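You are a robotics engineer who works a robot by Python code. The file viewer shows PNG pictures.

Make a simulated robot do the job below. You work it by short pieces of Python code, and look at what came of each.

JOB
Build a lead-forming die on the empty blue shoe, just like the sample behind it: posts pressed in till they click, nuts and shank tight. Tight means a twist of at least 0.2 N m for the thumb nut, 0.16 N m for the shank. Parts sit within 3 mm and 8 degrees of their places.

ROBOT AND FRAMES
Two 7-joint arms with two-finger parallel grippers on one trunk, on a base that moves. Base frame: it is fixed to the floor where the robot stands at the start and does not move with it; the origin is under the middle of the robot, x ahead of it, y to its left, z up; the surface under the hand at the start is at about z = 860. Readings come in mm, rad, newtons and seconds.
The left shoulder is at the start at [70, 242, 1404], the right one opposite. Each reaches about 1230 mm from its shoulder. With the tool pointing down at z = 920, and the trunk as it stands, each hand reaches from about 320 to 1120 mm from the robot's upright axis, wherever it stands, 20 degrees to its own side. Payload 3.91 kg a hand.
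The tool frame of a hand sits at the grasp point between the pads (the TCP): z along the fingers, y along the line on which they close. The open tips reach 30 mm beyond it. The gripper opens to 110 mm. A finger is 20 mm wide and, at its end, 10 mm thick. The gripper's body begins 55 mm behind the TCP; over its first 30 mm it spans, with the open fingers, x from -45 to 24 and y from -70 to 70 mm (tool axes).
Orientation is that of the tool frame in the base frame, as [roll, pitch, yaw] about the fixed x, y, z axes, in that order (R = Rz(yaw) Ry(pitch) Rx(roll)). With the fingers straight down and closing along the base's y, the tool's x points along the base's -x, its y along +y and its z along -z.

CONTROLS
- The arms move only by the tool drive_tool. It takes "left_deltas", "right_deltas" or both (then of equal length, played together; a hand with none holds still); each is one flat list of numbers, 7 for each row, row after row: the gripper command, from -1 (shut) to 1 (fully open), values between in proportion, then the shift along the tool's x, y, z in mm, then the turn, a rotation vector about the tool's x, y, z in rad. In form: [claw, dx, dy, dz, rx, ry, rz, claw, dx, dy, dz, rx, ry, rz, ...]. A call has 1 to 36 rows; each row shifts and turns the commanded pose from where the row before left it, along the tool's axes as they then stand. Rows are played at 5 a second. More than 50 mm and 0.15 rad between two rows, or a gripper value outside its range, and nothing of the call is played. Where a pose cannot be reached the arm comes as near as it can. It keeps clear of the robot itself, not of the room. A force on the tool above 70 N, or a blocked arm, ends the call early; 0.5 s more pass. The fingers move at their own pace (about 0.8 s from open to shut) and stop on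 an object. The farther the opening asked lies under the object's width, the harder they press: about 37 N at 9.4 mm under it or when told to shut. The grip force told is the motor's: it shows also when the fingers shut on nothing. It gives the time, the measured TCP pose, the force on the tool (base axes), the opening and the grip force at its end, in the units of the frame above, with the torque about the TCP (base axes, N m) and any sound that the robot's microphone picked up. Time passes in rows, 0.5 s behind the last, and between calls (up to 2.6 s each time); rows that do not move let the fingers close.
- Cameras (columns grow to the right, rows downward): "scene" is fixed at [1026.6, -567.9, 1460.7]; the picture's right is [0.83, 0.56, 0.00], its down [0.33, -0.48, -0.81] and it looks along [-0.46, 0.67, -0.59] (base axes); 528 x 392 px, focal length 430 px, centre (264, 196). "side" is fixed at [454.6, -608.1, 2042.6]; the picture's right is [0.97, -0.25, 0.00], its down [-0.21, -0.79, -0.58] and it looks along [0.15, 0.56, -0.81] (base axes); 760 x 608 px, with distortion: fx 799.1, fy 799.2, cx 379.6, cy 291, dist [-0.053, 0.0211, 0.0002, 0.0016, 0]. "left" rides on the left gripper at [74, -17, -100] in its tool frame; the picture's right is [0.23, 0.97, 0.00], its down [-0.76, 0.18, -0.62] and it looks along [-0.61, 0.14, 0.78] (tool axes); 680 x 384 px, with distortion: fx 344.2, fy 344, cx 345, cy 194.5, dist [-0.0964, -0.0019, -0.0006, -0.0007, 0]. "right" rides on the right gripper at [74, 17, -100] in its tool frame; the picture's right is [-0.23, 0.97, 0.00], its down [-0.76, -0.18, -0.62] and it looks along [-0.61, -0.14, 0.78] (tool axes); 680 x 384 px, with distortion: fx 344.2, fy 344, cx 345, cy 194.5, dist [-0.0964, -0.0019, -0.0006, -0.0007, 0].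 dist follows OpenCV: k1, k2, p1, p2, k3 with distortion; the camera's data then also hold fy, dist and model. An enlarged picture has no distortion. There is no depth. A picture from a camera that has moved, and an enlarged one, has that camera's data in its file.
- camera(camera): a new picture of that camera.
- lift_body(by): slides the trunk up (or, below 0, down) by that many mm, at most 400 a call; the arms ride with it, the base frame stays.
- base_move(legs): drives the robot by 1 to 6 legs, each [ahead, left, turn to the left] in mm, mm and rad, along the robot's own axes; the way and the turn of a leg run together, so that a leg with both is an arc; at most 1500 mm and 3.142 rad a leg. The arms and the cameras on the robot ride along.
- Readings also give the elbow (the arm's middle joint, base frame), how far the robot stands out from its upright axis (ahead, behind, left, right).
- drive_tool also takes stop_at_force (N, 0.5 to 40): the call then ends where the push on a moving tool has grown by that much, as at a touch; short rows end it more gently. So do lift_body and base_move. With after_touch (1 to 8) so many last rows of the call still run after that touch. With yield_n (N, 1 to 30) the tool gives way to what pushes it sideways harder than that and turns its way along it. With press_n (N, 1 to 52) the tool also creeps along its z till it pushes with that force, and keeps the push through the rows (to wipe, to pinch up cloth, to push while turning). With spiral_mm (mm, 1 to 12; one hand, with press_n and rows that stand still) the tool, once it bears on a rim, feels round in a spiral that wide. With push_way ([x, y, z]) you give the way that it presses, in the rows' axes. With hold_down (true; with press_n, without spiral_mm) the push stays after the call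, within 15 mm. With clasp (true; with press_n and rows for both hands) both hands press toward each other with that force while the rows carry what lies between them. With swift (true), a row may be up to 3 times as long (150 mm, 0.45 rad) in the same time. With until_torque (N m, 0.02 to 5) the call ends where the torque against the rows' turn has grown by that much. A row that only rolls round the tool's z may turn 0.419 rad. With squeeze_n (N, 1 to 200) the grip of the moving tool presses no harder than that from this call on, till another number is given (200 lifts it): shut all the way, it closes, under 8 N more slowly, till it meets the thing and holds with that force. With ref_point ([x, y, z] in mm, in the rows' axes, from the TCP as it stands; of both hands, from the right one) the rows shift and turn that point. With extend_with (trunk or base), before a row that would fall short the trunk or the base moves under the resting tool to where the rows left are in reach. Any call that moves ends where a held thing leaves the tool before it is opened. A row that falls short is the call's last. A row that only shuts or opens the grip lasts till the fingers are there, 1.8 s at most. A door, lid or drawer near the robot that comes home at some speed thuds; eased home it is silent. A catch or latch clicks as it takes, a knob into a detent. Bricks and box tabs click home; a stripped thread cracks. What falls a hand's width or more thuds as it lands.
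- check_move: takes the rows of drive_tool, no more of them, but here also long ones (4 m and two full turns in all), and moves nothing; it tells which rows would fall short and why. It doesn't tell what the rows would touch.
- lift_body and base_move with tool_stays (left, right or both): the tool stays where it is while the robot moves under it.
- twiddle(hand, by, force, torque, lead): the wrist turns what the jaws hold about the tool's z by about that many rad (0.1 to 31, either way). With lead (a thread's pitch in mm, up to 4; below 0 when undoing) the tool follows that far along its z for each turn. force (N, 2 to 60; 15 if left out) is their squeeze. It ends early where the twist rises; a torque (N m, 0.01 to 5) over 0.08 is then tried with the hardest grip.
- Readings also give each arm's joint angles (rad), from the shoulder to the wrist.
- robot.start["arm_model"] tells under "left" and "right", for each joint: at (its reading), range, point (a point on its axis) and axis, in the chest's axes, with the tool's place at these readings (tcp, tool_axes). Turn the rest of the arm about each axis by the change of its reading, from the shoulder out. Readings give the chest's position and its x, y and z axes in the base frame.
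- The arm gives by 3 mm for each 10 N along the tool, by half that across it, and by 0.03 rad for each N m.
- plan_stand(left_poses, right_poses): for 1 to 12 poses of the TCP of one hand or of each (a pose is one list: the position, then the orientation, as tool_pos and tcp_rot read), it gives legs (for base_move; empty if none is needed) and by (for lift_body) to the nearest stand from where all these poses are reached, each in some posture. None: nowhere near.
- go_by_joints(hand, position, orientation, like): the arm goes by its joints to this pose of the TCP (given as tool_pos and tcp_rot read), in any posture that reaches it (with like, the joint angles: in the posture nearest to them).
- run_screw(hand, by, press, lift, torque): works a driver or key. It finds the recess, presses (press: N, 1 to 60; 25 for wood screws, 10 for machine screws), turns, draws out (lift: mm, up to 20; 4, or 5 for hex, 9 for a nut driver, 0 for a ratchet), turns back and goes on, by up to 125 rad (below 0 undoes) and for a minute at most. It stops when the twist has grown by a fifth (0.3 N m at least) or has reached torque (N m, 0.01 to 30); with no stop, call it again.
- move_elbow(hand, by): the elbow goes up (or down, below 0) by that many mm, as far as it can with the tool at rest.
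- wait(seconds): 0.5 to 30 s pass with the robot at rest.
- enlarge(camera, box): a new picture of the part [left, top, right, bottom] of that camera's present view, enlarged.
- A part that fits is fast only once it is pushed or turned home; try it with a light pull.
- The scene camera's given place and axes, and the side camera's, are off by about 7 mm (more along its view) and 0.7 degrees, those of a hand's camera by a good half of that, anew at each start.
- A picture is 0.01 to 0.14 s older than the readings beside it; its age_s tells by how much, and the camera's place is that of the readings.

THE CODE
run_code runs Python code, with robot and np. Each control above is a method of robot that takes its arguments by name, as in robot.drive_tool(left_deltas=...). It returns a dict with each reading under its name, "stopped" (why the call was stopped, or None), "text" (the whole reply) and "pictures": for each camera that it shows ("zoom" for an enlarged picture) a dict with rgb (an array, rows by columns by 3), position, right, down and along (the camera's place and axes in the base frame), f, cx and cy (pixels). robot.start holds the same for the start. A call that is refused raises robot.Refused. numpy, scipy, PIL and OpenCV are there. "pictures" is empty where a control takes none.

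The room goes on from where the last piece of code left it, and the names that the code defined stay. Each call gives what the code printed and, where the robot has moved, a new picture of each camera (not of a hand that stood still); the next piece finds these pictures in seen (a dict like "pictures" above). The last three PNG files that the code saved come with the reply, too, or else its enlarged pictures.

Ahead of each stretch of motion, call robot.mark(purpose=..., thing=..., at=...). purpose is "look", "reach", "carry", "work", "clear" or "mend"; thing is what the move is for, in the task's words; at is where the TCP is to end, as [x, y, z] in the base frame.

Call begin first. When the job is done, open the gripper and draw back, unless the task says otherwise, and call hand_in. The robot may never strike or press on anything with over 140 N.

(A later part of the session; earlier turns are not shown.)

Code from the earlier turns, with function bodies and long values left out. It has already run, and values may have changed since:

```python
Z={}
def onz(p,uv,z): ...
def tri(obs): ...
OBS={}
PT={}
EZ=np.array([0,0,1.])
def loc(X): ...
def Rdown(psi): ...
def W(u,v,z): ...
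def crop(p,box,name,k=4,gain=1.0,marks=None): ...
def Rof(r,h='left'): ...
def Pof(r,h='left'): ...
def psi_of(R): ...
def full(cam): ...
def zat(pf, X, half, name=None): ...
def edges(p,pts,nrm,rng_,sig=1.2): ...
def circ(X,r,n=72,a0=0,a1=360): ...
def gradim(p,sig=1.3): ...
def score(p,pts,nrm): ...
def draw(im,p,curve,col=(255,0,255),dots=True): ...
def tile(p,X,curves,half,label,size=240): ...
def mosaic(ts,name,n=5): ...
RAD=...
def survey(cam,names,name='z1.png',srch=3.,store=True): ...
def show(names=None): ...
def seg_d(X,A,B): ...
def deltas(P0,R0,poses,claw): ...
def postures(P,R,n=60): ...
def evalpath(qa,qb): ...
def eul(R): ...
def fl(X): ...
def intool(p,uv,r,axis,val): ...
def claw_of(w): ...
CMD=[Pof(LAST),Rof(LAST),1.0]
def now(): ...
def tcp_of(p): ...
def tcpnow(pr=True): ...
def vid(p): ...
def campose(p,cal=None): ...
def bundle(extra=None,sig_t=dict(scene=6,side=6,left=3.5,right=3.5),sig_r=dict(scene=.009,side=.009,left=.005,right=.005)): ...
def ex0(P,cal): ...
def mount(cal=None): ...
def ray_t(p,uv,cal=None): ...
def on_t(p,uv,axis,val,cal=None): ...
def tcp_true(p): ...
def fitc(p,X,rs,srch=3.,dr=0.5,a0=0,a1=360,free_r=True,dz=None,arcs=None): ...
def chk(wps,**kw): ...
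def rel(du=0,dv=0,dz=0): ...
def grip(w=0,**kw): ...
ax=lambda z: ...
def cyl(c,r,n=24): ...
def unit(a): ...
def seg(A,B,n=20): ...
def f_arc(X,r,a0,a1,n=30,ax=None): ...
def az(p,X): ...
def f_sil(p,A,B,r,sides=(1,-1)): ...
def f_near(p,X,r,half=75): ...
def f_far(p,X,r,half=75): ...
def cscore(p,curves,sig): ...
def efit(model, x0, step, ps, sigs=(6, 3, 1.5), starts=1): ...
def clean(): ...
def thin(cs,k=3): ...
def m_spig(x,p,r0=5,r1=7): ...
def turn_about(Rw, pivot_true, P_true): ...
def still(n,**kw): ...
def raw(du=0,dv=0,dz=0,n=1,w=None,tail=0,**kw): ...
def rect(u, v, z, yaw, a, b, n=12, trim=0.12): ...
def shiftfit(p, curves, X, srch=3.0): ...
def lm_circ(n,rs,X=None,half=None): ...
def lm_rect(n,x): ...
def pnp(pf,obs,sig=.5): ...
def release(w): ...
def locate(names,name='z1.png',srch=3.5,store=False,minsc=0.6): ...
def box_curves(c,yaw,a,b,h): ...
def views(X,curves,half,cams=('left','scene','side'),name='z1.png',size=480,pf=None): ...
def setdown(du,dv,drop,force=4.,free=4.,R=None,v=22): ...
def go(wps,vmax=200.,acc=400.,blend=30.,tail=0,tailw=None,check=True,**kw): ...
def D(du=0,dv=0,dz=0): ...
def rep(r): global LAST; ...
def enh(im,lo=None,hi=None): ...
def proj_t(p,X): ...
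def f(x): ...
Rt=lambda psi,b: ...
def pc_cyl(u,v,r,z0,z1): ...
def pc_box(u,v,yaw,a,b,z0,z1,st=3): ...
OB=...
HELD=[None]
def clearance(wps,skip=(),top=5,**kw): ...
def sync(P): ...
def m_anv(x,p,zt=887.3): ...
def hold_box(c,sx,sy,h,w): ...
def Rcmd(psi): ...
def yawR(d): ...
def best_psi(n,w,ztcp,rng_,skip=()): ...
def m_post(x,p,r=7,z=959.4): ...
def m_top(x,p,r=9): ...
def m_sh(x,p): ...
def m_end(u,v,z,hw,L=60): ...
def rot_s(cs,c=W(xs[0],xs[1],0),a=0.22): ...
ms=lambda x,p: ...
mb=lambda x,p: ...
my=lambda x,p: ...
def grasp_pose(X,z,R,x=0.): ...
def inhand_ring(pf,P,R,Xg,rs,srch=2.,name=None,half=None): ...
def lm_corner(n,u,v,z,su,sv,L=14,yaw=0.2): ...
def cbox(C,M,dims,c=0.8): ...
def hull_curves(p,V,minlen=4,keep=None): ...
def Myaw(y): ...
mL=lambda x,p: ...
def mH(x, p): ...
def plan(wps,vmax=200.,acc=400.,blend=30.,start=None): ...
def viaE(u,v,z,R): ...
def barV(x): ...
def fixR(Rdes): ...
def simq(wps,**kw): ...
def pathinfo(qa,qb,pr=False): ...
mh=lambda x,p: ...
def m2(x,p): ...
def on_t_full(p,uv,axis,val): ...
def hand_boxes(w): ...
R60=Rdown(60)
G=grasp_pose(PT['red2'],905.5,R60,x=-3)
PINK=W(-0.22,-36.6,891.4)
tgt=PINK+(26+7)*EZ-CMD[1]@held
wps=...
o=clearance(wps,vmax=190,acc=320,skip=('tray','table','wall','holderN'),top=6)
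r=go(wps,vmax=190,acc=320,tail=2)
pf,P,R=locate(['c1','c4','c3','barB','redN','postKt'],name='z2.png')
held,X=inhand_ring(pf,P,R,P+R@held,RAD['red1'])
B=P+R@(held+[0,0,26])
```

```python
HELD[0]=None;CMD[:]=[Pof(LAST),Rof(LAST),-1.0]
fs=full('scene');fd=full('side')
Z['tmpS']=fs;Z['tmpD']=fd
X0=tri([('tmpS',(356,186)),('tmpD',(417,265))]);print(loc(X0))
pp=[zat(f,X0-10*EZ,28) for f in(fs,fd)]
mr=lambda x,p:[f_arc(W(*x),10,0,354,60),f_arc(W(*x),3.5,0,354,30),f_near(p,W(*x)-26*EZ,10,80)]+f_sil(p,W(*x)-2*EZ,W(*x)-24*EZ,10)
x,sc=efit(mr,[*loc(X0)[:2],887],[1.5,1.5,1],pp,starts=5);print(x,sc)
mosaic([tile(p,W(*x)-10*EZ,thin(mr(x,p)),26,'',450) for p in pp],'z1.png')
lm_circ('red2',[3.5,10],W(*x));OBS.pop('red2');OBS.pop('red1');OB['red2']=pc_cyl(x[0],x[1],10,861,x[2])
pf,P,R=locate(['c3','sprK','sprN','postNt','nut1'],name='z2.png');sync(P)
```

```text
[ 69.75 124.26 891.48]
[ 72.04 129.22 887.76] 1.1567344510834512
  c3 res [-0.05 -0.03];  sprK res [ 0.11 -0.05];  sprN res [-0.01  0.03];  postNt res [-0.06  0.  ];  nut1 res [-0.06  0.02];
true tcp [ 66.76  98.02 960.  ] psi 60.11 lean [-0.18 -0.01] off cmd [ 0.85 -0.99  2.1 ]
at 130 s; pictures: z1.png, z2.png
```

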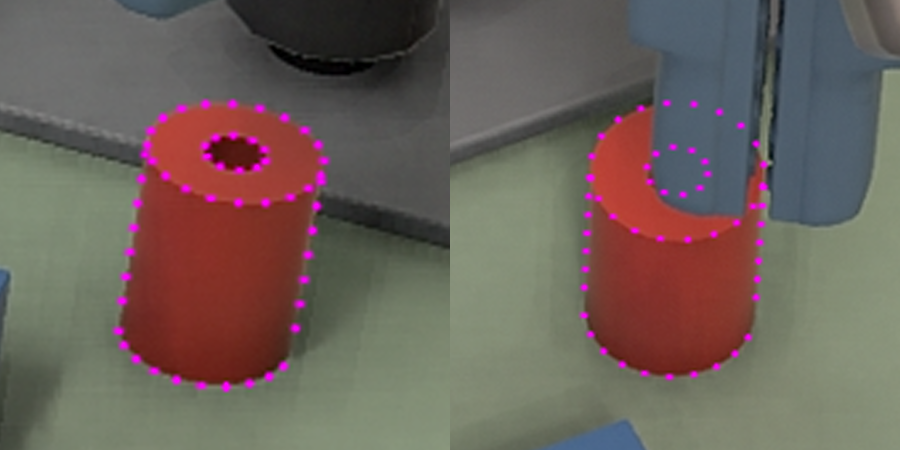

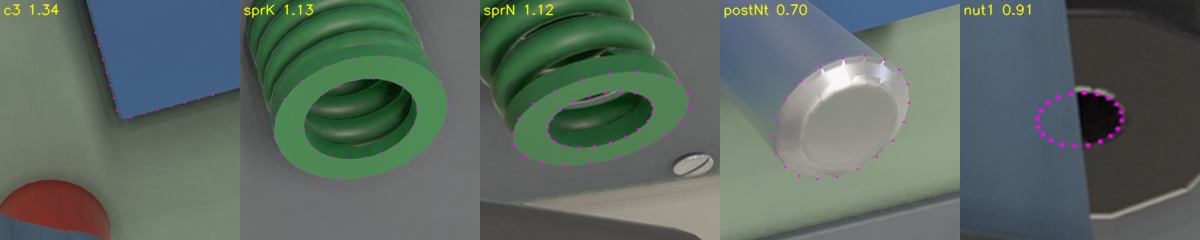

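```python
R80=Rdown(80);G=grasp_pose(PT['red2'],895.3,R80,x=-0.3)
wps=[dict(P=G+D(0,-3,48),R=R80,w=34,b=18),dict(P=G,v=70)]
o=clearance(wps,vmax=120,top=5);assert o[0][1][0]>3
robot.mark(purpose='mend',thing='second red stop',at=fl(G))
r=go(wps,vmax=120,tail=1)
pf,P,R=locate(['sprK','nut1','nut2','c3','sprN'],name=None);sync(P)
h,X=inhand_ring(pf,P,R,PT['red2'],[3.5,10],name='z1.png')
```

```text
clear: [(('table', 'tip'), (4.0, [72.0, 129.0, 895.0])), (('red2', 'tip'), (6.4, [72.0, 127.0, 918.0])), (('red2', 'finger'), (8.6, [72.0, 129.0, 895.0])), (('tray', 'tip'), (12.7, [72.0, 129.0, 895.0])), (('shoe', 'tip'), (17.4, [72.0, 128.0, 914.0]))]
t 132.5 | tcp [ 72.03 129.25 896.7 ] psi 80.23 | F [-0.61  0.69 -0.1 ] M [0.01, 0.0, 0.0] w 34.4 g 0.2
   q [0.255, 1.011, -0.302, 1.518, 1.028, -1.534, 1.648] elbow [-428.  219. 1129.]
   rows 11 miss [-0.32  0.39  1.4 ]
nut1 out; sprN out;   sprK res [ 0.03 -0.01];  nut2 res [0.   0.02];  c3 res [-0.28 -0.07];
true tcp [ 72.11 129.66 896.94] psi 80.22 lean [-0.06  0.  ] off cmd [-0.24  0.8   1.64]
ring [ 72.1  129.09 887.76] in tool [ 0.56 -0.1   9.18] sc 1.12
at 133 s; pictures: scene, left, side, z1.png
```

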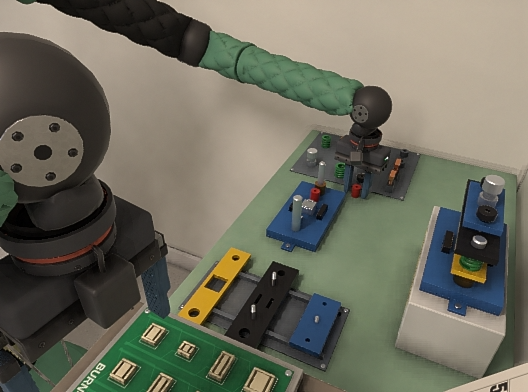

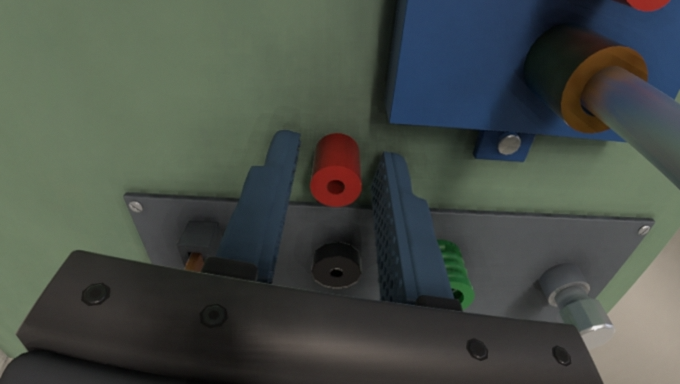

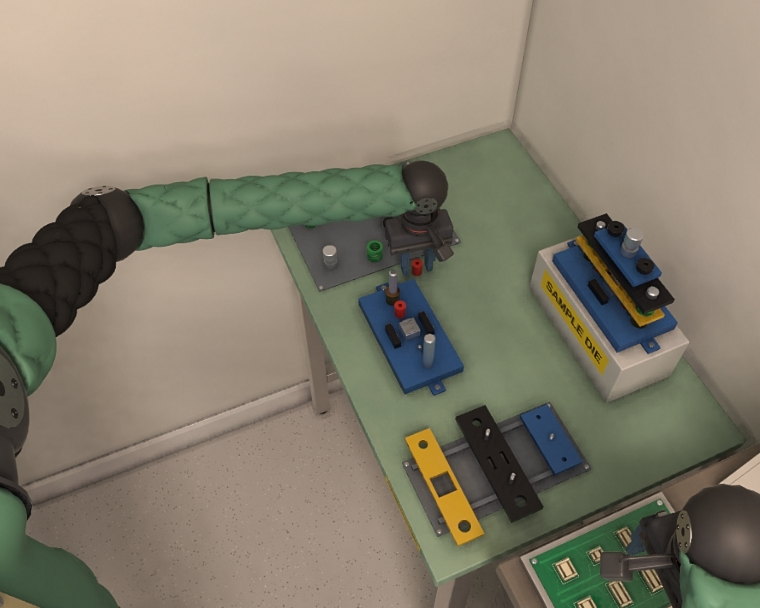

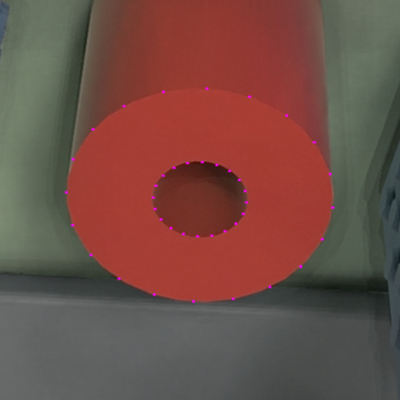

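```python
r=grip(0,squeeze_n=8);assert 17<r['left_width']<21
pf,P,R=locate(['sprK','nut2','c3'],name=None);sync(P)
held,X=inhand_ring(pf,P,R,X,RAD['red2'])
hold_box(held,18,20,26,19.5);OB.pop('red2')
tgt=PINK+(26+7)*EZ-CMD[1]@held
wps=[dict(P=rel(0,-2,50),v=80,b=25),dict(P=W(60,10,948),b=35),dict(P=W(28,-30,947),b=18),dict(P=tgt+D(0,0.5,10),b=9,v=70),dict(P=tgt,v=45)]
o=clearance(wps,vmax=130,acc=250,skip=('tray','table'),top=5);assert o[0][1][0]>4.5
robot.mark(purpose='carry',thing='second red stop',at=fl(tgt-17*EZ))
r=go(wps,vmax=130,acc=250,tail=2);assert not r['stopped']
pf,P,R=locate(['c1','c4','c3','barB','postKt'],name='z2.png');sync(P)
held,X=inhand_ring(pf,P,R,P+R@held,RAD['red1'])
B=P+R@(held+[0,0,26]);print('bottom',loc(B),'pin',loc(PINK))
ps=views(PINK+10*EZ,lambda p:thin([f_arc(X,10,0,354,60),f_near(p,B,10,85),f_near(p,PINK-10*EZ,3,85)]+f_sil(p,PINK-1*EZ,PINK-10*EZ,3)),25,size=480,pf=pf)
```

```text
t 133.9 | tcp [ 71.06 128.78 895.4 ] psi 80.11 | F [-0.85 -0.28  0.2 ] M [0.0, 0.0, 0.02] w 19.3 g 9.8
   q [0.251, 1.011, -0.3, 1.52, 1.028, -1.532, 1.648] elbow [-429.  219. 1128.]
  sprK res [-0.  0.];  nut2 res [ 0.03 -0.01];  c3 res [-0.2   0.01];
true tcp [ 71.32 129.54 897.13] psi 80.18 lean [-0.05 -0.14] off cmd [-0.79 -0.11  0.19]
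ring [ 71.03 129.06 887.76] in tool [0.5  0.21 9.38] sc 1.01
clear: [(('pinK', 'held'), (7.0, [0.0, -36.0, 934.0])), (('anvil', 'tip'), (12.3, [0.0, -36.0, 934.0])), (('postK', 'tip'), (13.4, [0.0, -36.0, 934.0])), (('postK', 'finger'), (13.4, [0.0, -36.0, 934.0])), (('anvil', 'held'), (13.5, [25.0, -28.0, 946.0]))]
t 137.2 | tcp [ -0.7  -36.86 931.8 ] psi 80.11 | F [ 0.68 -0.2  -0.1 ] M [-0.01, -0.02, -0.04] w 19.3 g 9.6
   q [0.197, 0.977, -0.34, 1.881, 0.984, -1.649, 1.979] elbow [-443.  209. 1108.]
   rows 16 miss [-0.77 -0.72 -1.98]
c4 out; c3 out; barB weak;   c1 res [0.03 0.01];  postKt res [-0.05 -0.02];
true tcp [  0.89 -36.44 933.29] psi 80.04 lean [ 0.03 -0.23] off cmd [ 0.82 -0.3  -0.48]
ring [  0.53 -36.98 923.92] in tool [0.55 0.28 9.38] sc 0.40
bottom [  0.54 -37.08 897.92] pin [ -0.22 -36.6  891.4 ]
at 137 s; pictures: scene, left, side, z2.png, z1.png
```

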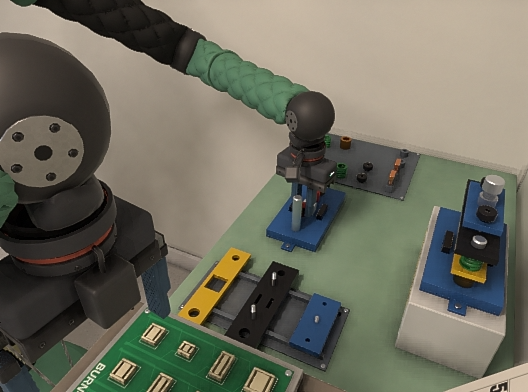

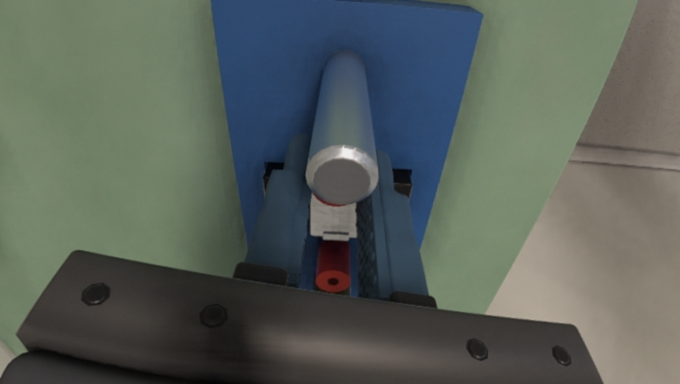

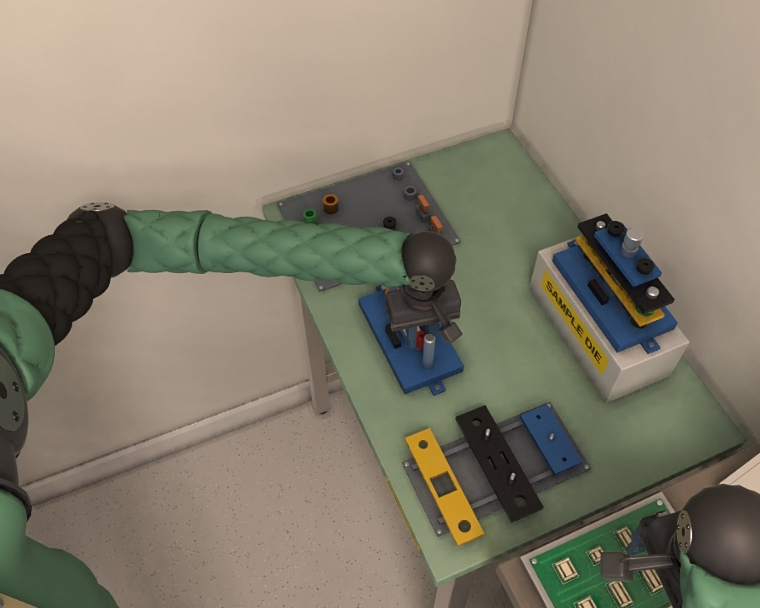

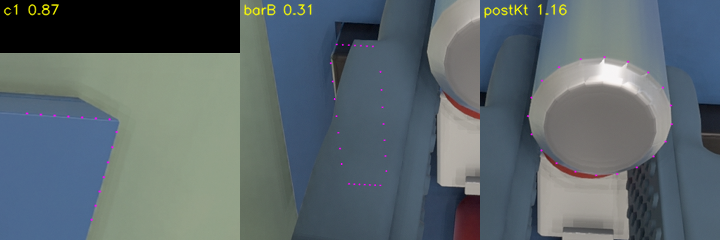

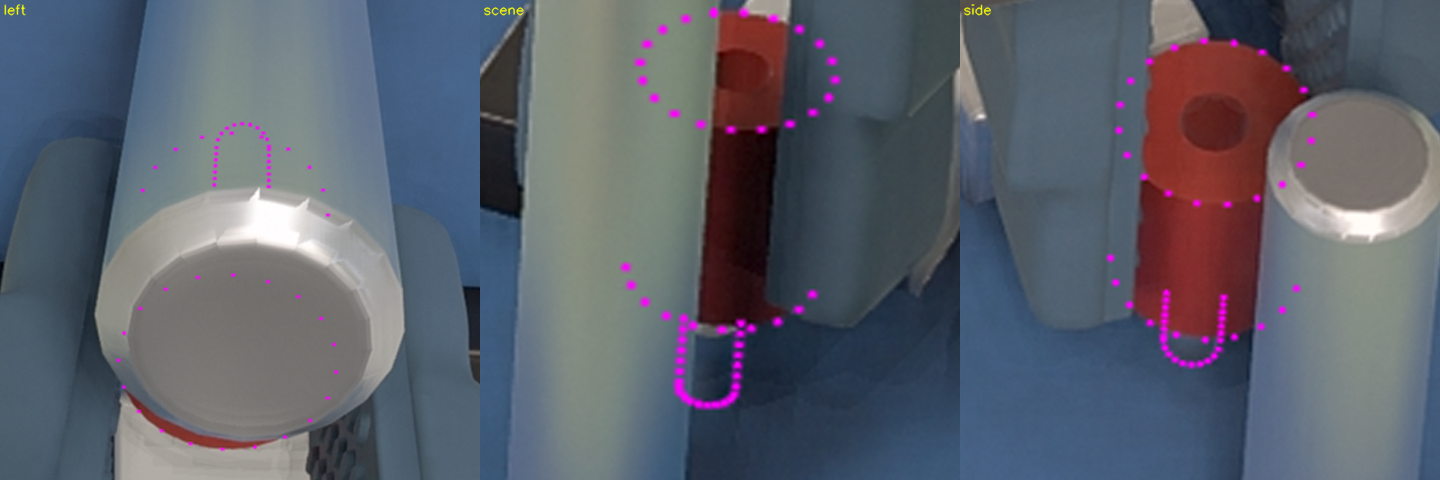

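```python
d=loc(PINK)-loc(B)
r=setdown(d[0],d[1],18.5,force=3.5,free=3,v=18)
pf,P,R=locate(['c1','c4','postKt','redN'],name=None);sync(P);B=P+R@(held+[0,0,26]);print('bottom',loc(B))
ps=views(PINK+3*EZ,lambda p:thin([f_near(p,PINK-10*EZ,10,85),f_arc(PINK+16*EZ,10,0,354,60)]),25,size=480,pf=pf,cams=('scene','side'))
```

```text
t 139.0 | tcp [ -0.2  -35.52 916.1 ] psi 80.11 | F [ 0.58 -0.18 -0.3 ] M [-0.02, -0.03, 0.01] w 19.3 g 10.0
   q [0.188, 0.967, -0.349, 1.862, 0.967, -1.628, 1.969] elbow [-445.  207. 1103.]
   >> ["stopped in row 5 (left hand): the force on the tool changed by as much as was asked; the commanded pose now lies on the row's line, as far along as the tool got"]
   rows 5 miss [-0.33  0.44 -0.  ]
redN out;   c1 res [0.   0.03];  c4 res [-0.02 -0.04];  postKt res [-0.04 -0.03];
true tcp [  0.67 -36.23 917.14] psi 80.01 lean [ 0.   -0.09] off cmd [ 0.54 -0.27  1.04]
bottom [  0.3  -36.78 881.77]
at 139 s; pictures: scene, left, side, z1.png
```

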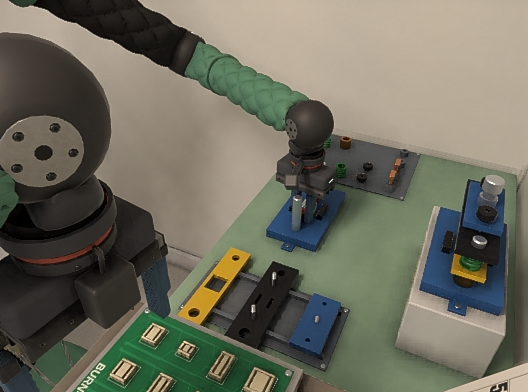

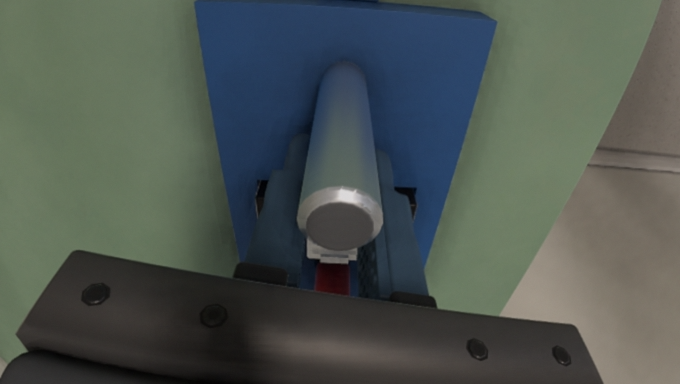

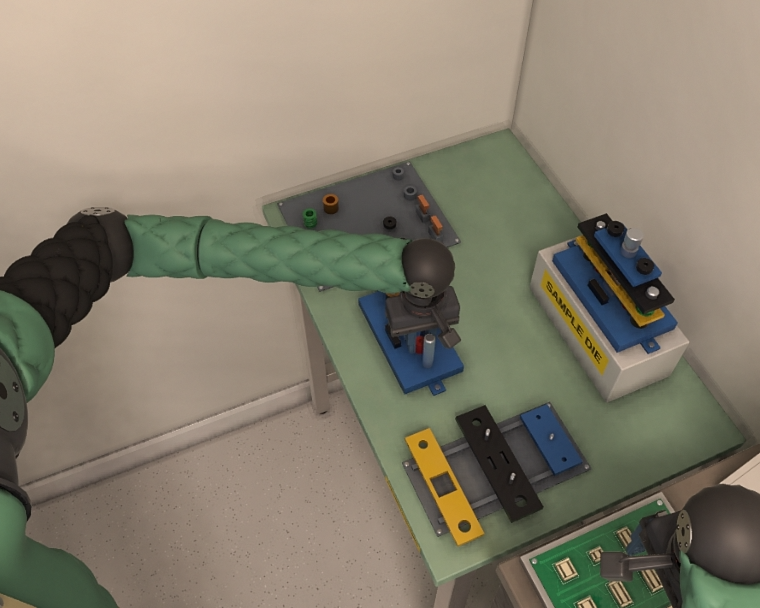

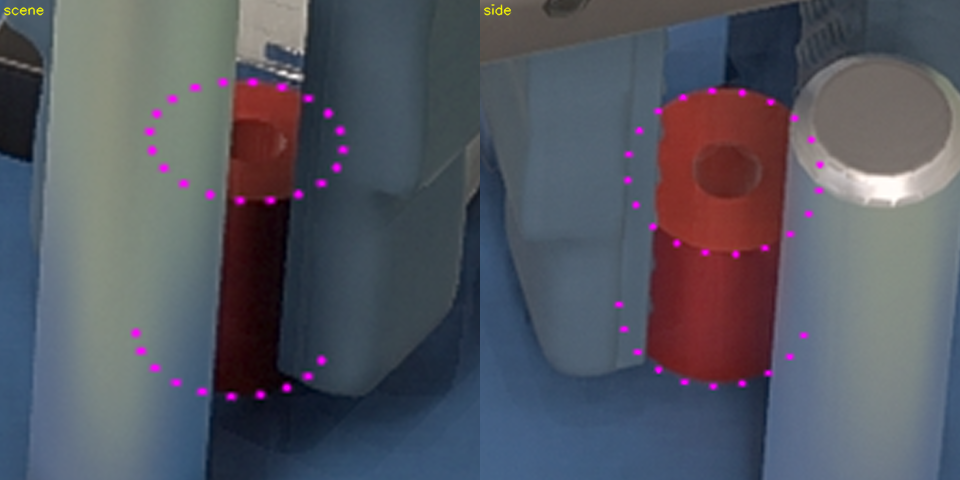

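```python
HELD[0]=None;OB['redK']=pc_cyl(-.1,-36.7,10,881,907.5)
robot.mark(purpose='clear',thing='second red stop',at=fl(rel(0,5,85)))
r=release(28)
R85=Rdown(85);G=grasp_pose(PT['bushK'],901.5,R85,x=-0.3)
wps=[dict(P=rel(0,2,50),b=25,v=140),dict(P=W(-2,25,1006),b=35),dict(P=W(-10,130,1003),b=40),dict(P=G+D(2,-25,62),R=R85,w=44,b=40),dict(P=G+D(0,0,32),b=12),dict(P=G,v=80)]
o=clearance(wps,vmax=225,skip=('shoe','pinK'),top=6);assert o[0][1][0]>3
robot.mark(purpose='reach',thing='large bronze bushing',at=fl(G))
r=go(wps,vmax=225,tail=1)
for n in('scA','scB','scD'): lm_circ(n,[3.6])
pf,P,R=locate(['bushK','sprN','holderN','holderK','scA'],name='z1.png');sync(P);print(R.T@(PT['bushK']-P))
```

```text
t 139.6 | tcp [ -0.74 -35.75 916.2 ] psi 80.00 | F [ 0.48 -0.88 -0.4 ] M [0.0, 0.01, -0.01] w 28.8 g 0.1
   q [0.187, 0.967, -0.347, 1.864, 0.969, -1.63, 1.97] elbow [-445.  206. 1102.]
clear: [(('redK', 'tip'), (3.4, [1.0, -36.0, 926.0])), (('tray', 'tip'), (5.5, [-18.0, 335.0, 902.0])), (('barA', 'tip'), (6.2, [1.0, -36.0, 921.0])), (('bushK', 'tip'), (6.6, [-18.0, 335.0, 922.0])), (('sprN', 'finger'), (7.3, [-18.0, 335.0, 902.0])), (('sprN', 'tip'), (8.1, [-18.0, 334.0, 926.0]))]
t 143.2 | tcp [-18.01 334.78 900.1 ] psi 84.98 | F [-0.03 -0.2  -0.2 ] M [-0.01, -0.01, 0.01] w 44.3 g 0.0
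   q [-0.103, 1.194, -0.021, 1.388, 1.222, -1.374, 1.452] elbow [-514.  283. 1206.]
   rows 17 miss [ 0.05 -0.11 -1.4 ]
holderK out;   bushK res [-0.01 -0.02];  sprN res [-0.02 -0.07];  holderN res [-0.01  0.09];  scA res [0.05 0.08];
true tcp [-17.72 334.11 901.58] psi 85.08 lean [ 0.1  -0.38] off cmd [ 0.33 -0.79  0.08]
[-1.12  0.79  9.54]
at 143 s; pictures: scene, left, side, z1.png
```

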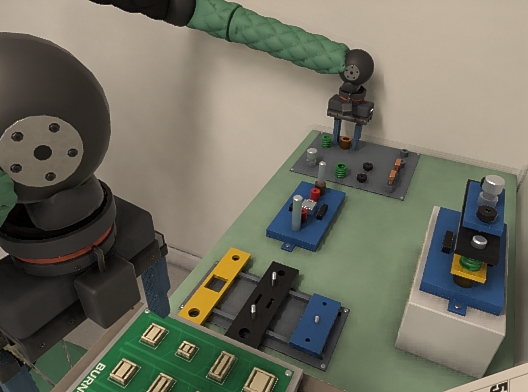

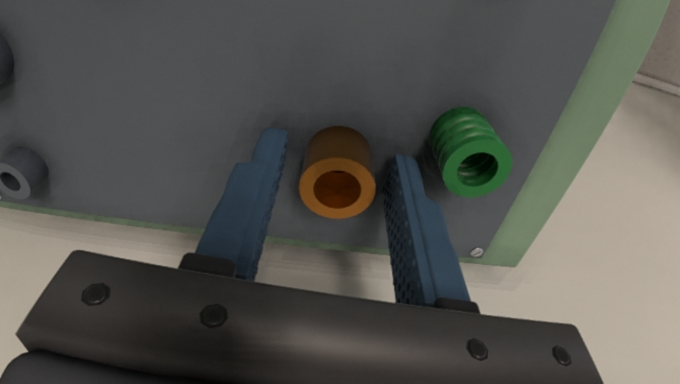

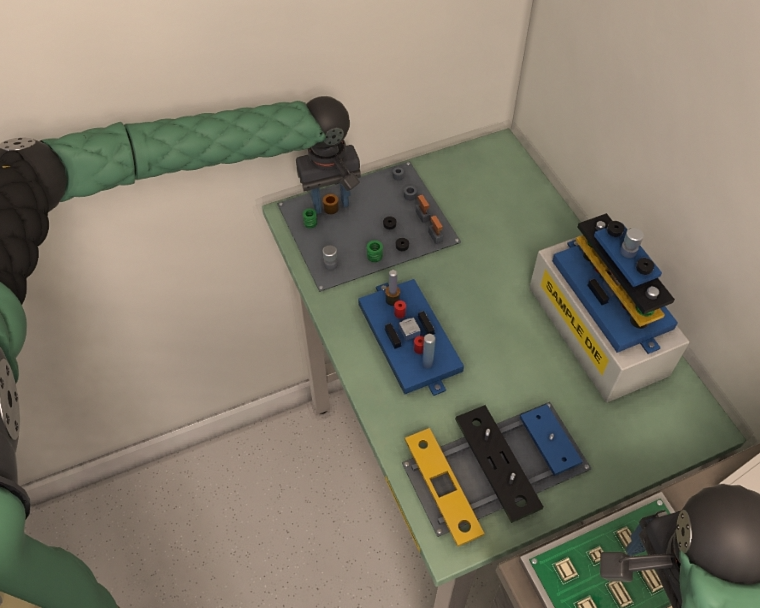

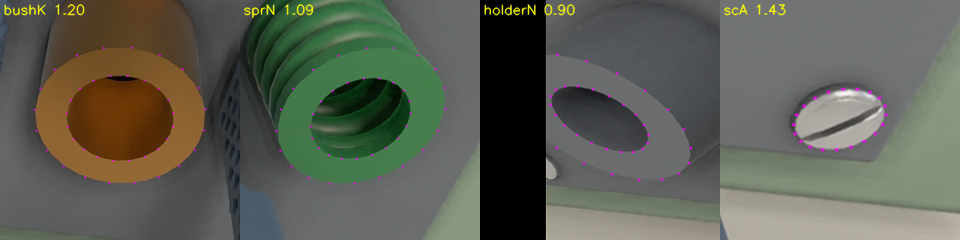

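```python
r=grip(0,squeeze_n=14);assert 27<r['left_width']<31
pf,P,R=locate(['sprN','holderN','scA'],name=None);sync(P)
held,X=inhand_ring(pf,P,R,PT['bushK'],RAD['bushK'])
hold_box(held,30,30,26,29.5);OB.pop('bushK')
POSTK=W(-0.06,-68.6,963.7)
tgt=POSTK+(26+8)*EZ-CMD[1]@held
wps=[dict(P=rel(2,-3,48),v=90,b=25),dict(P=W(52,110,958),b=50),dict(P=W(42,10,985),b=35),dict(P=tgt+D(10,24,7),b=16,v=110),dict(P=tgt,v=60)]
o=clearance(wps,vmax=160,acc=280,skip=('tray','table'),top=5);assert o[0][1][0]>4.5
robot.mark(purpose='carry',thing='large bronze bushing',at=fl(W(0,-68.6,917.5)))
r=go(wps,vmax=160,acc=280,tail=2);assert not r['stopped']
lm_circ('tabK',[4.4])
pf,P,R=locate(['c1','c4','tabK','barB','barA','c2','c3'],name='z2.png');sync(P)
held,X=inhand_ring(pf,P,R,P+R@held,RAD['bushK'])
B=P+R@(held+[0,0,26]);print('bottom',loc(B),'post',loc(POSTK))
ps=views(POSTK+8*EZ,lambda p:thin([f_arc(X,15,0,354,60),f_near(p,B,15,85)]+f_sil(p,POSTK-3*EZ,POSTK-35*EZ,9)),32,size=480,pf=pf)
```

```text
t 145.1 | tcp [-18.33 333.21 900.6 ] psi 85.10 | F [-0.21 -0.78  0.2 ] M [-0.02, 0.01, 0.03] w 29.4 g 11.0
   q [-0.108, 1.196, -0.021, 1.391, 1.216, -1.37, 1.461] elbow [-512.  280. 1204.]
  sprN res [-0.03 -0.07];  holderN res [-0.04  0.03];  scA res [0.04 0.07];
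true tcp [-18.2  333.99 901.58] psi 85.26 lean [0.11 0.05] off cmd [-0.48 -0.12  0.  ]
ring [-18.39 335.   892.03] in tool [-0.99  0.29  9.55] sc 1.33
clear: [(('postK', 'held'), (7.9, [0.0, -70.0, 1007.0])), (('postN', 'finger'), (11.4, [48.0, 82.0, 966.0])), (('sprN', 'tip'), (14.1, [-18.0, 334.0, 908.0])), (('postK', 'tip'), (14.5, [0.0, -70.0, 1007.0])), (('sprN', 'finger'), (15.5, [-18.0, 334.0, 908.0]))]
t 148.1 | tcp [ 46.79 105.16 961.3 ] psi 84.87 | F [-0.66 -0.41 -0.2 ] M [0.01, -0.04, 0.01] w 18.0 g 0.0
   q [0.208, 1.063, -0.236, 1.676, 1.068, -1.618, 1.82] elbow [-445.  238. 1150.]
   >> ['stopped in row 13 (left hand): the held thing left the tool; the commanded pose is now the measured one']
   rows 22 miss [-0.43 -0.1  -0.42]
Traceback (most recent call last):
  File "code90", line 11, in <module>
    r=go(wps,vmax=160,acc=280,tail=2);assert not r['stopped']
                                             ^^^^^^^^^^^^^^^^
AssertionError
at 148 s; pictures: scene, left, side, 591_zoom.png, 592_zoom.png, 593_zoom.png
```

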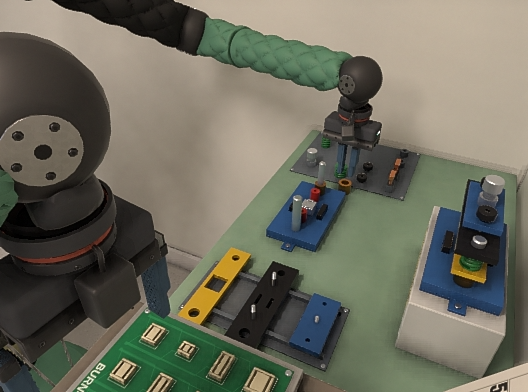

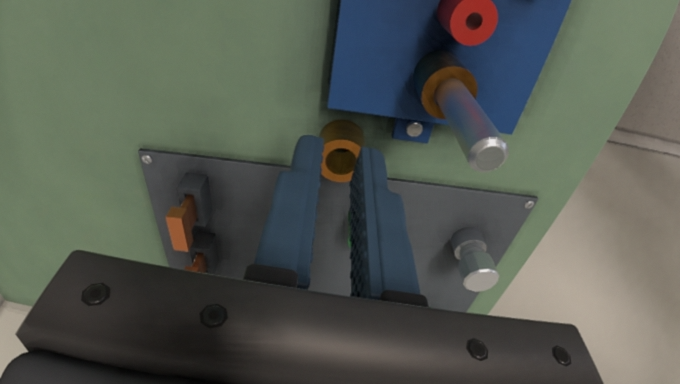

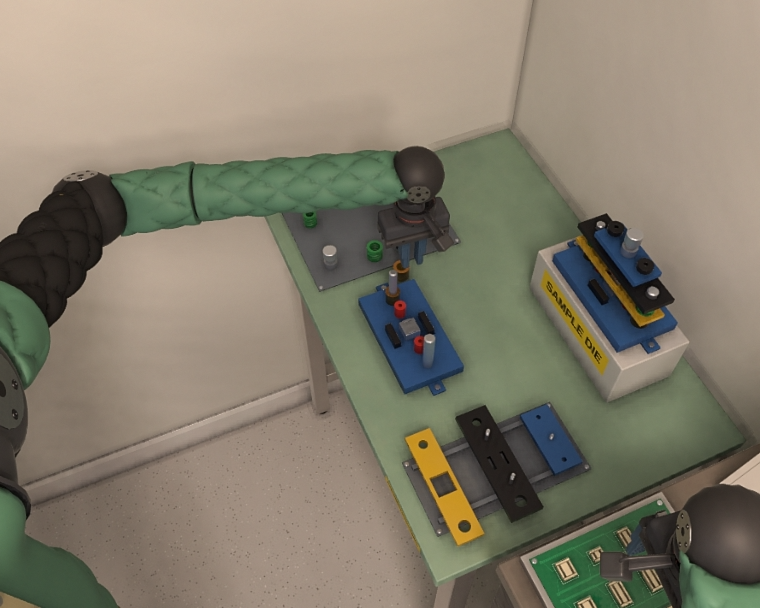

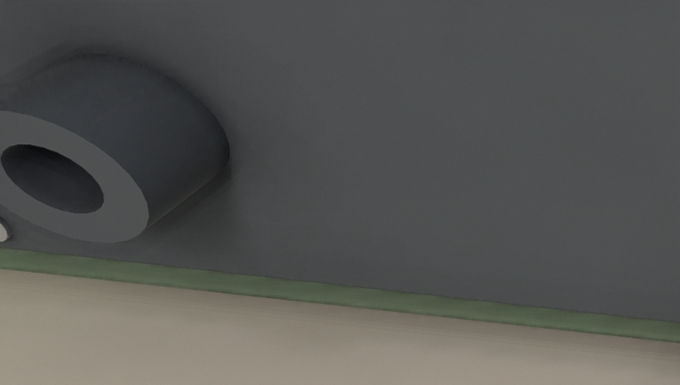

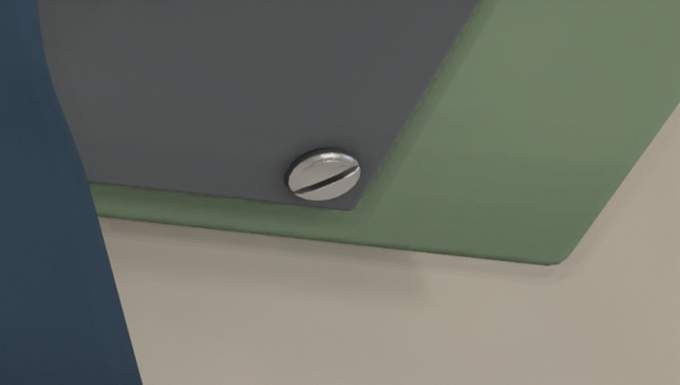

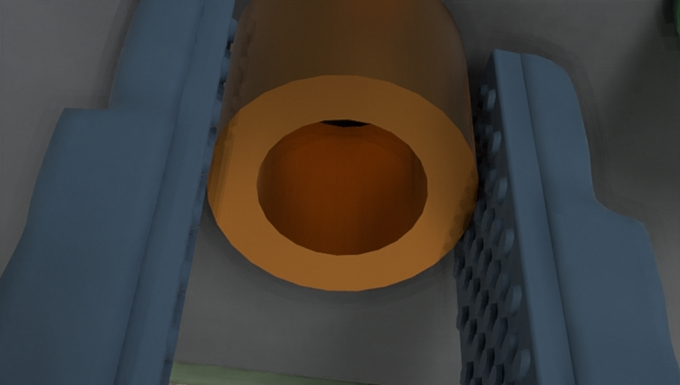

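```python
start=[P.copy(),CMD[1].copy(),-1.0]
poses,cl=plan(wps,160,280,30,start=start)
print([(i+1,repr(float(c))) for i,c in enumerate(cl) if c!=-1.0],len(cl))
print([loc(p[0]).round().tolist() for p in poses])
print(LAST['text'])
```

```text
[] 20
[[-18.0, 334.0, 908.0], [-17.0, 333.0, 924.0], [-15.0, 327.0, 942.0], [-10.0, 310.0, 950.0], [-3.0, 287.0, 951.0], [6.0, 258.0, 952.0], [15.0, 229.0, 953.0], [24.0, 200.0, 955.0], [33.0, 171.0, 956.0], [42.0, 142.0, 957.0], [47.0, 112.0, 960.0], [48.0, 82.0, 966.0], [46.0, 52.0, 974.0], [42.0, 24.0, 982.0], [34.0, -3.0, 992.0], [24.0, -22.0, 1002.0], [14.0, -38.0, 1010.0], [6.0, -55.0, 1011.0], [2.0, -65.0, 1009.0], [0.0, -70.0, 1007.0]]
clock: 148.1
left_tool_pos: [733.8, 212.8, 961.3]
left_tcp_rot: [3.14, 0.003, -1.519]
left_ft_force: [-0.6, -0.5, -0.2]
left_moment: [0.01, -0.04, 0.01]
left_width: 18.0
left_grip_force: 0.0
left_joint angles: [0.208, 1.063, -0.236, 1.676, 1.068, -1.618, 1.82]
left_elbow: [228.7, 274.8, 1150.1]
right_tool_pos: [809.0, -467.8, 1167.9]
right_tcp_rot: [-3.141, -0.002, -3.136]
right_ft_force: [-0.5, 0.6, 0.0]
right_moment: [-0.01, -0.02, 0.02]
right_width: 110.1
right_grip_force: 0.0
right_joint angles: [1.178, 0.513, -1.159, 1.841, -1.859, 1.85, -1.927]
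right_elbow: [603.5, -915.2, 1234.5]
left joints allow a turn about the tool's z of: [4.887, -1.571]
trunk travel left (down, up): [-853.0, 87.0]
robot x, y, heading: [72.2, -434.7, 0.008]
stands out: [796.0, 270.0, 804.0, 563.0]
chest position: [83.8, -432.6, 1407.7]
chest axes: [[1.0, 0.0055, -0.0083], [-0.0055, 1.0, -0.0037], [0.0082, 0.0038, 1.0]]
stopped in row 13 (left hand): the held thing left the tool; the commanded pose is now the measured one
at 148 s; pictures: none, as the robot has not moved
```

```python
HELD[0]=None;CMD[:]=[Pof(LAST),Rof(LAST),-1.0]
lm_circ('scC',[3.6],W(174.0,164.0,866.8))
pf,P,R=locate(['c3','c2','redN','postNt','scD','sprK'],name='z2.png');sync(P)
X0=onz(pf,(341,162),887.5);print(loc(X0))
pp=[zat(pf,X0-5*EZ,26),zat(full('scene'),X0-10*EZ,30),zat(full('side'),X0-10*EZ,30)]
mr=lambda x,p:[f_arc(W(*x),15,0,354,60),f_arc(W(*x),9.4,0,354,40),f_near(p,W(*x)-26*EZ,15,60)]
x,sc=efit(mr,loc(X0),[1.,1.,.6],pp,starts=4);print(x,sc)
mosaic([tile(p,W(*x)-8*EZ,thin(mr(x,p)),26,'',450) for p in pp],'z1.png');clean()
lm_circ('bushK',[9.4,15],W(*x));OBS.pop('bushK');OB['bushK']=pc_cyl(x[0],x[1],15,861,x[2])
best_psi('bushK',42,897,range(60,130,10))
```

```text
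sprK weak;   c3 res [0.04 0.07];  c2 res [ 0.14 -0.18];  redN res [-0.26  0.03];  postNt res [ 0.09 -0.15];  scD res [-0.    0.02];
true tcp [ 47.18 104.87 961.97] psi 84.84 lean [0.11 0.31] off cmd [ 0.39 -0.29  0.67]
[ 42.03 134.87 887.5 ]
[ 42.25 133.66 887.77] 0.969859901564444
[(60, (10.0, 'shoe', 'tip')), (70, (14.1, 'shoe', 'tip')), (80, (17.9, 'shoe', 'tip')), (90, (20.2, 'shoe', 'tip')), (100, (15.0, 'shoe', 'tip')), (110, (9.4, 'postN', 'body')), (120, (3.7, 'postN', 'body'))]
at 149 s; pictures: z2.png, z1.png
```

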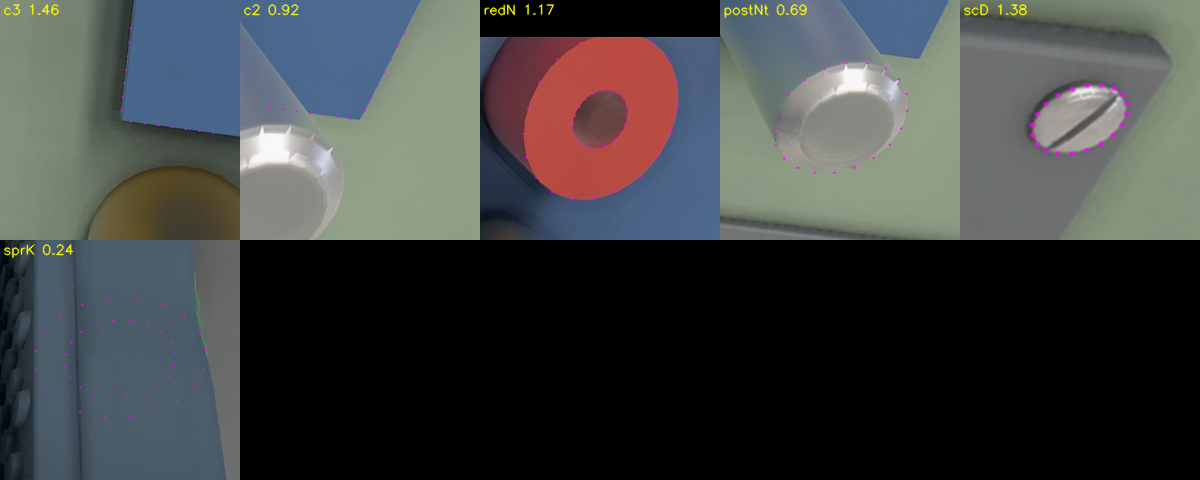

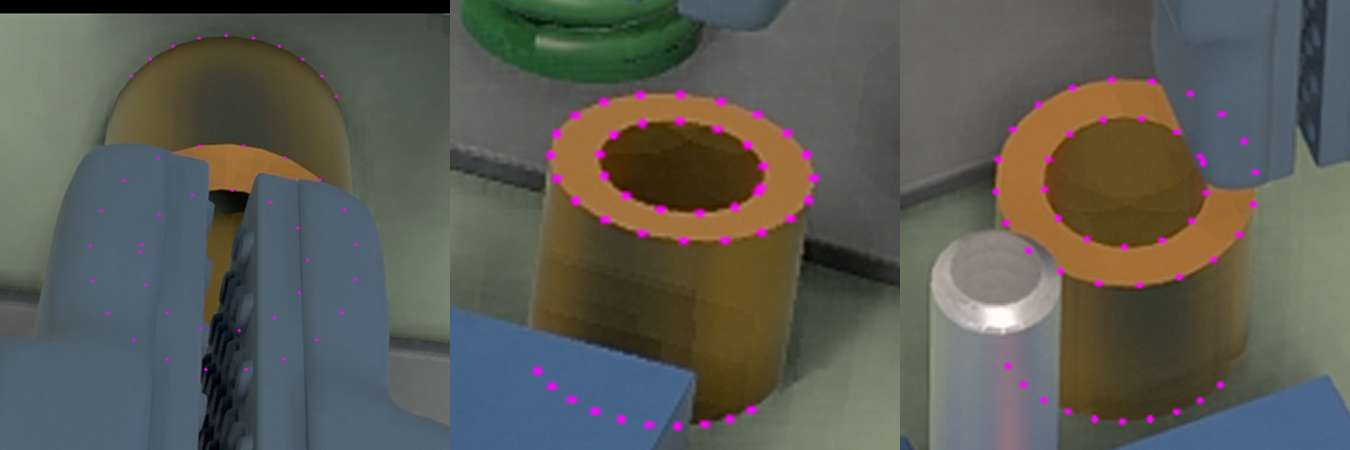

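```python
G=grasp_pose(PT['bushK'],897.3,R85,x=-0.3)
wps=[dict(P=G+D(0,-3,44),R=R85,w=44,b=16,v=60),dict(P=G,v=70)]
o=clearance(wps,vmax=100,top=4);assert o[0][1][0]>3
robot.mark(purpose='mend',thing='large bronze bushing',at=fl(G))
r=go(wps,vmax=100,tail=1)
pf,P,R=locate(['c3','c2','scD','scC','nut2'],name=None);sync(P)
h,X=inhand_ring(pf,P,R,PT['bushK'],RAD['bushK']);assert abs(h[0])<2.5 and abs(h[1])<3
r=grip(0,squeeze_n=22);assert 27<r['left_width']<31
pf,P,R=locate(['c3','c2','scD','scC','nut2'],name=None);sync(P)
held,X=inhand_ring(pf,P,R,X,RAD['bushK'],name='z1.png')
```

```text
clear: [(('table', 'tip'), (6.0, [43.0, 133.0, 897.0])), (('bushK', 'tip'), (6.5, [43.0, 132.0, 916.0])), (('bushK', 'finger'), (10.0, [43.0, 133.0, 897.0])), (('tray', 'tip'), (10.2, [43.0, 133.0, 897.0]))]
t 151.2 | tcp [ 43.24 133.45 896.6 ] psi 84.70 | F [ 0.76  0.4  -0.3 ] M [0.03, -0.02, -0.04] w 43.8 g 0.1
   q [0.161, 1.037, -0.243, 1.583, 1.031, -1.517, 1.749] elbow [-456.  231. 1134.]
   rows 8 miss [ 0.65  0.12 -0.7 ]
c2 weak;   c3 res [-0.39 -0.5 ];  scD res [-0.02  0.02];  scC res [-0.01  0.07];  nut2 res [ 0.14 -0.04];
true tcp [ 43.29 133.04 897.81] psi 84.45 lean [0.55 0.28] off cmd [ 0.7  -0.29  0.51]
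ring [ 41.9  133.33 887.77] in tool [-0.1   1.5  10.02] sc 1.25
t 152.3 | tcp [ 43.01 134.69 896.3 ] psi 85.04 | F [-0.66  0.3   1.2 ] M [0.03, -0.02, 0.0] w 28.4 g 21.5
   q [0.161, 1.035, -0.239, 1.58, 1.038, -1.518, 1.749] elbow [-457.  233. 1135.]
c2 weak; nut2 weak;   c3 res [ 0.12 -0.57];  scD res [-0.01  0.02];  scC res [-0.    0.03];
true tcp [ 44.03 133.8  897.54] psi 84.83 lean [ 0.31 -0.06] off cmd [ 0.74  0.76 -0.26]
ring [ 43.69 132.99 887.77] in tool [0.83 0.32 9.77] sc 1.09
at 152 s; pictures: scene, left, side, z1.png
```

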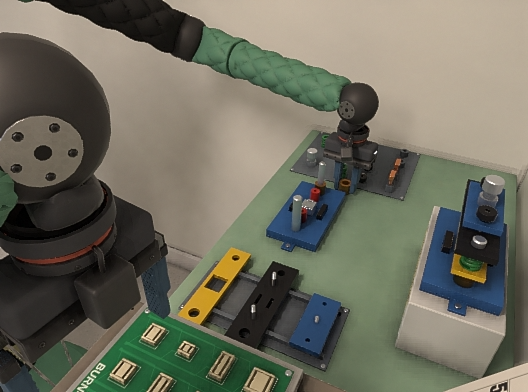

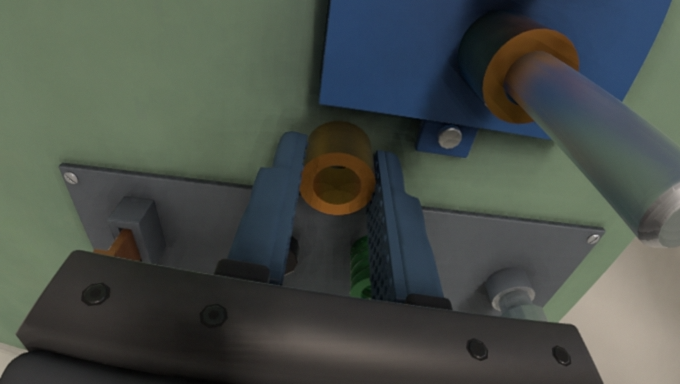

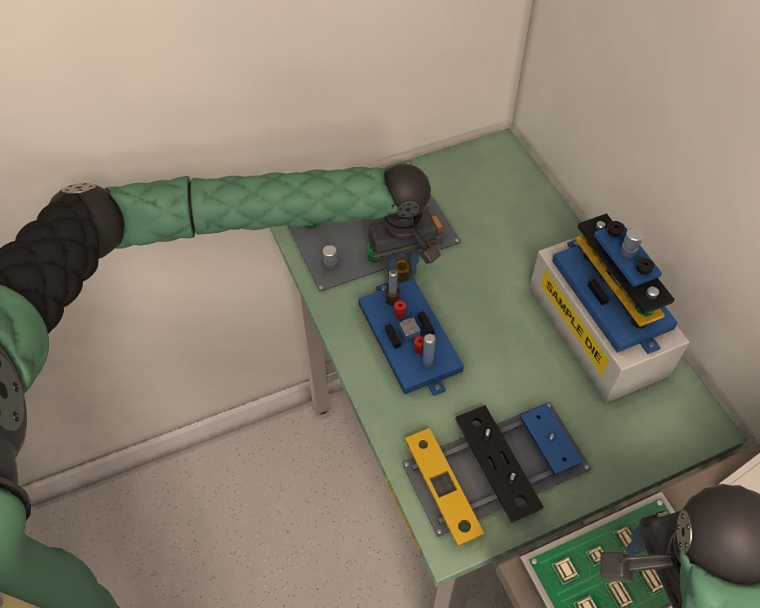

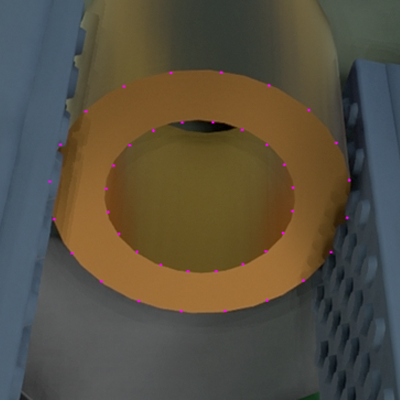

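```python
hold_box(held,30,30,26,29.5);OB.pop('bushK')
tgt=POSTK+(26+8)*EZ-CMD[1]@held
wps=[dict(P=rel(8,-2,52),v=80,b=25),dict(P=W(54,70,962),b=30),dict(P=W(42,0,988),b=30),dict(P=tgt+D(10,22,7),b=16,v=110),dict(P=tgt,v=60)]
o=clearance(wps,vmax=130,acc=250,skip=('tray','table'),top=4);assert o[0][1][0]>4.5
robot.mark(purpose='carry',thing='large bronze bushing',at=fl(W(0,-68.6,917.5)))
r=go(wps,vmax=130,acc=250,tail=2);assert not r['stopped']
lm_circ('tabK',[4.4])
pf,P,R=locate(['c1','c4','tabK','barB','barA','c2','c3'],name='z2.png');sync(P)
def ringfit(pf,P,R,held,rs,h,post=None,rp=None,cams=('left','scene','side'),half=30):
    X=P+R@held;ax=-R[:,2]
    ps=[zat(pf if c=='left' else full(c),X-h/2*EZ,half) for c in cams]
    def m(x,p):
        T=X+D(*x);o=[f_arc(T,r_,0,354,50,ax=ax) for r_ in rs]
        return o+[f_near(p,T-h*ax,max(rs),55)]
    x,sc=efit(m,[0,0,0],[.3,.3,.3],ps,sigs=(2.5,1.3));T=X+D(*x);B=T-h*ax
    print('3-view shift',x,'sc %.2f'%sc,'bottom',loc(B))
    ex=(lambda p:f_sil(p,post-3*EZ,post-30*EZ,rp)) if post is not None else (lambda p:[])
    mosaic([tile(p,X-h*.7*EZ,thin(m(x,p)+ex(p)),half,p['cam'],480) for p in ps],'z1.png');clean();return R.T@(T-P),B
held,X=inhand_ring(pf,P,R,P+R@held,RAD['bushK'])
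held,B=ringfit(pf,P,R,held,RAD['bushK'],26,POSTK,9);print('post',loc(POSTK))
```

```text
clear: [(('postK', 'held'), (7.9, [0.0, -68.0, 1007.0])), (('shoe', 'held'), (12.9, [47.0, 133.0, 919.0])), (('postK', 'tip'), (14.7, [0.0, -68.0, 1007.0])), (('postN', 'finger'), (16.0, [53.0, 84.0, 960.0]))]
t 155.5 | tcp [  -2.27  -67.75 1007.3 ] psi 85.04 | F [ 0.17 -0.23 -1.2 ] M [0.01, -0.01, 0.0] w 28.4 g 21.2
   q [0.291, 1.0, -0.36, 1.972, 1.051, -1.754, 2.155] elbow [-419.  214. 1130.]
   rows 16 miss [-2.6   0.05 -0.17]
barB weak; barA weak; c3 weak;   c1 res [-0.65 -0.16];  c4 res [-0.96 -0.07];  tabK res [0.09 0.01];  c2 res [0.16 0.06];
true tcp [  -1.15  -68.16 1007.76] psi 85.01 lean [ 0.1 -0.1] off cmd [-1.48 -0.36  0.29]
ring [ -1.52 -69.02 997.99] in tool [0.87 0.32 9.77] sc 1.08
3-view shift [ 0.13 -0.34  0.71] sc 1.05 bottom [ -1.36 -69.4  972.71]
post [ -0.06 -68.6  963.7 ]
at 156 s; pictures: scene, left, side, z2.png, z1.png
```

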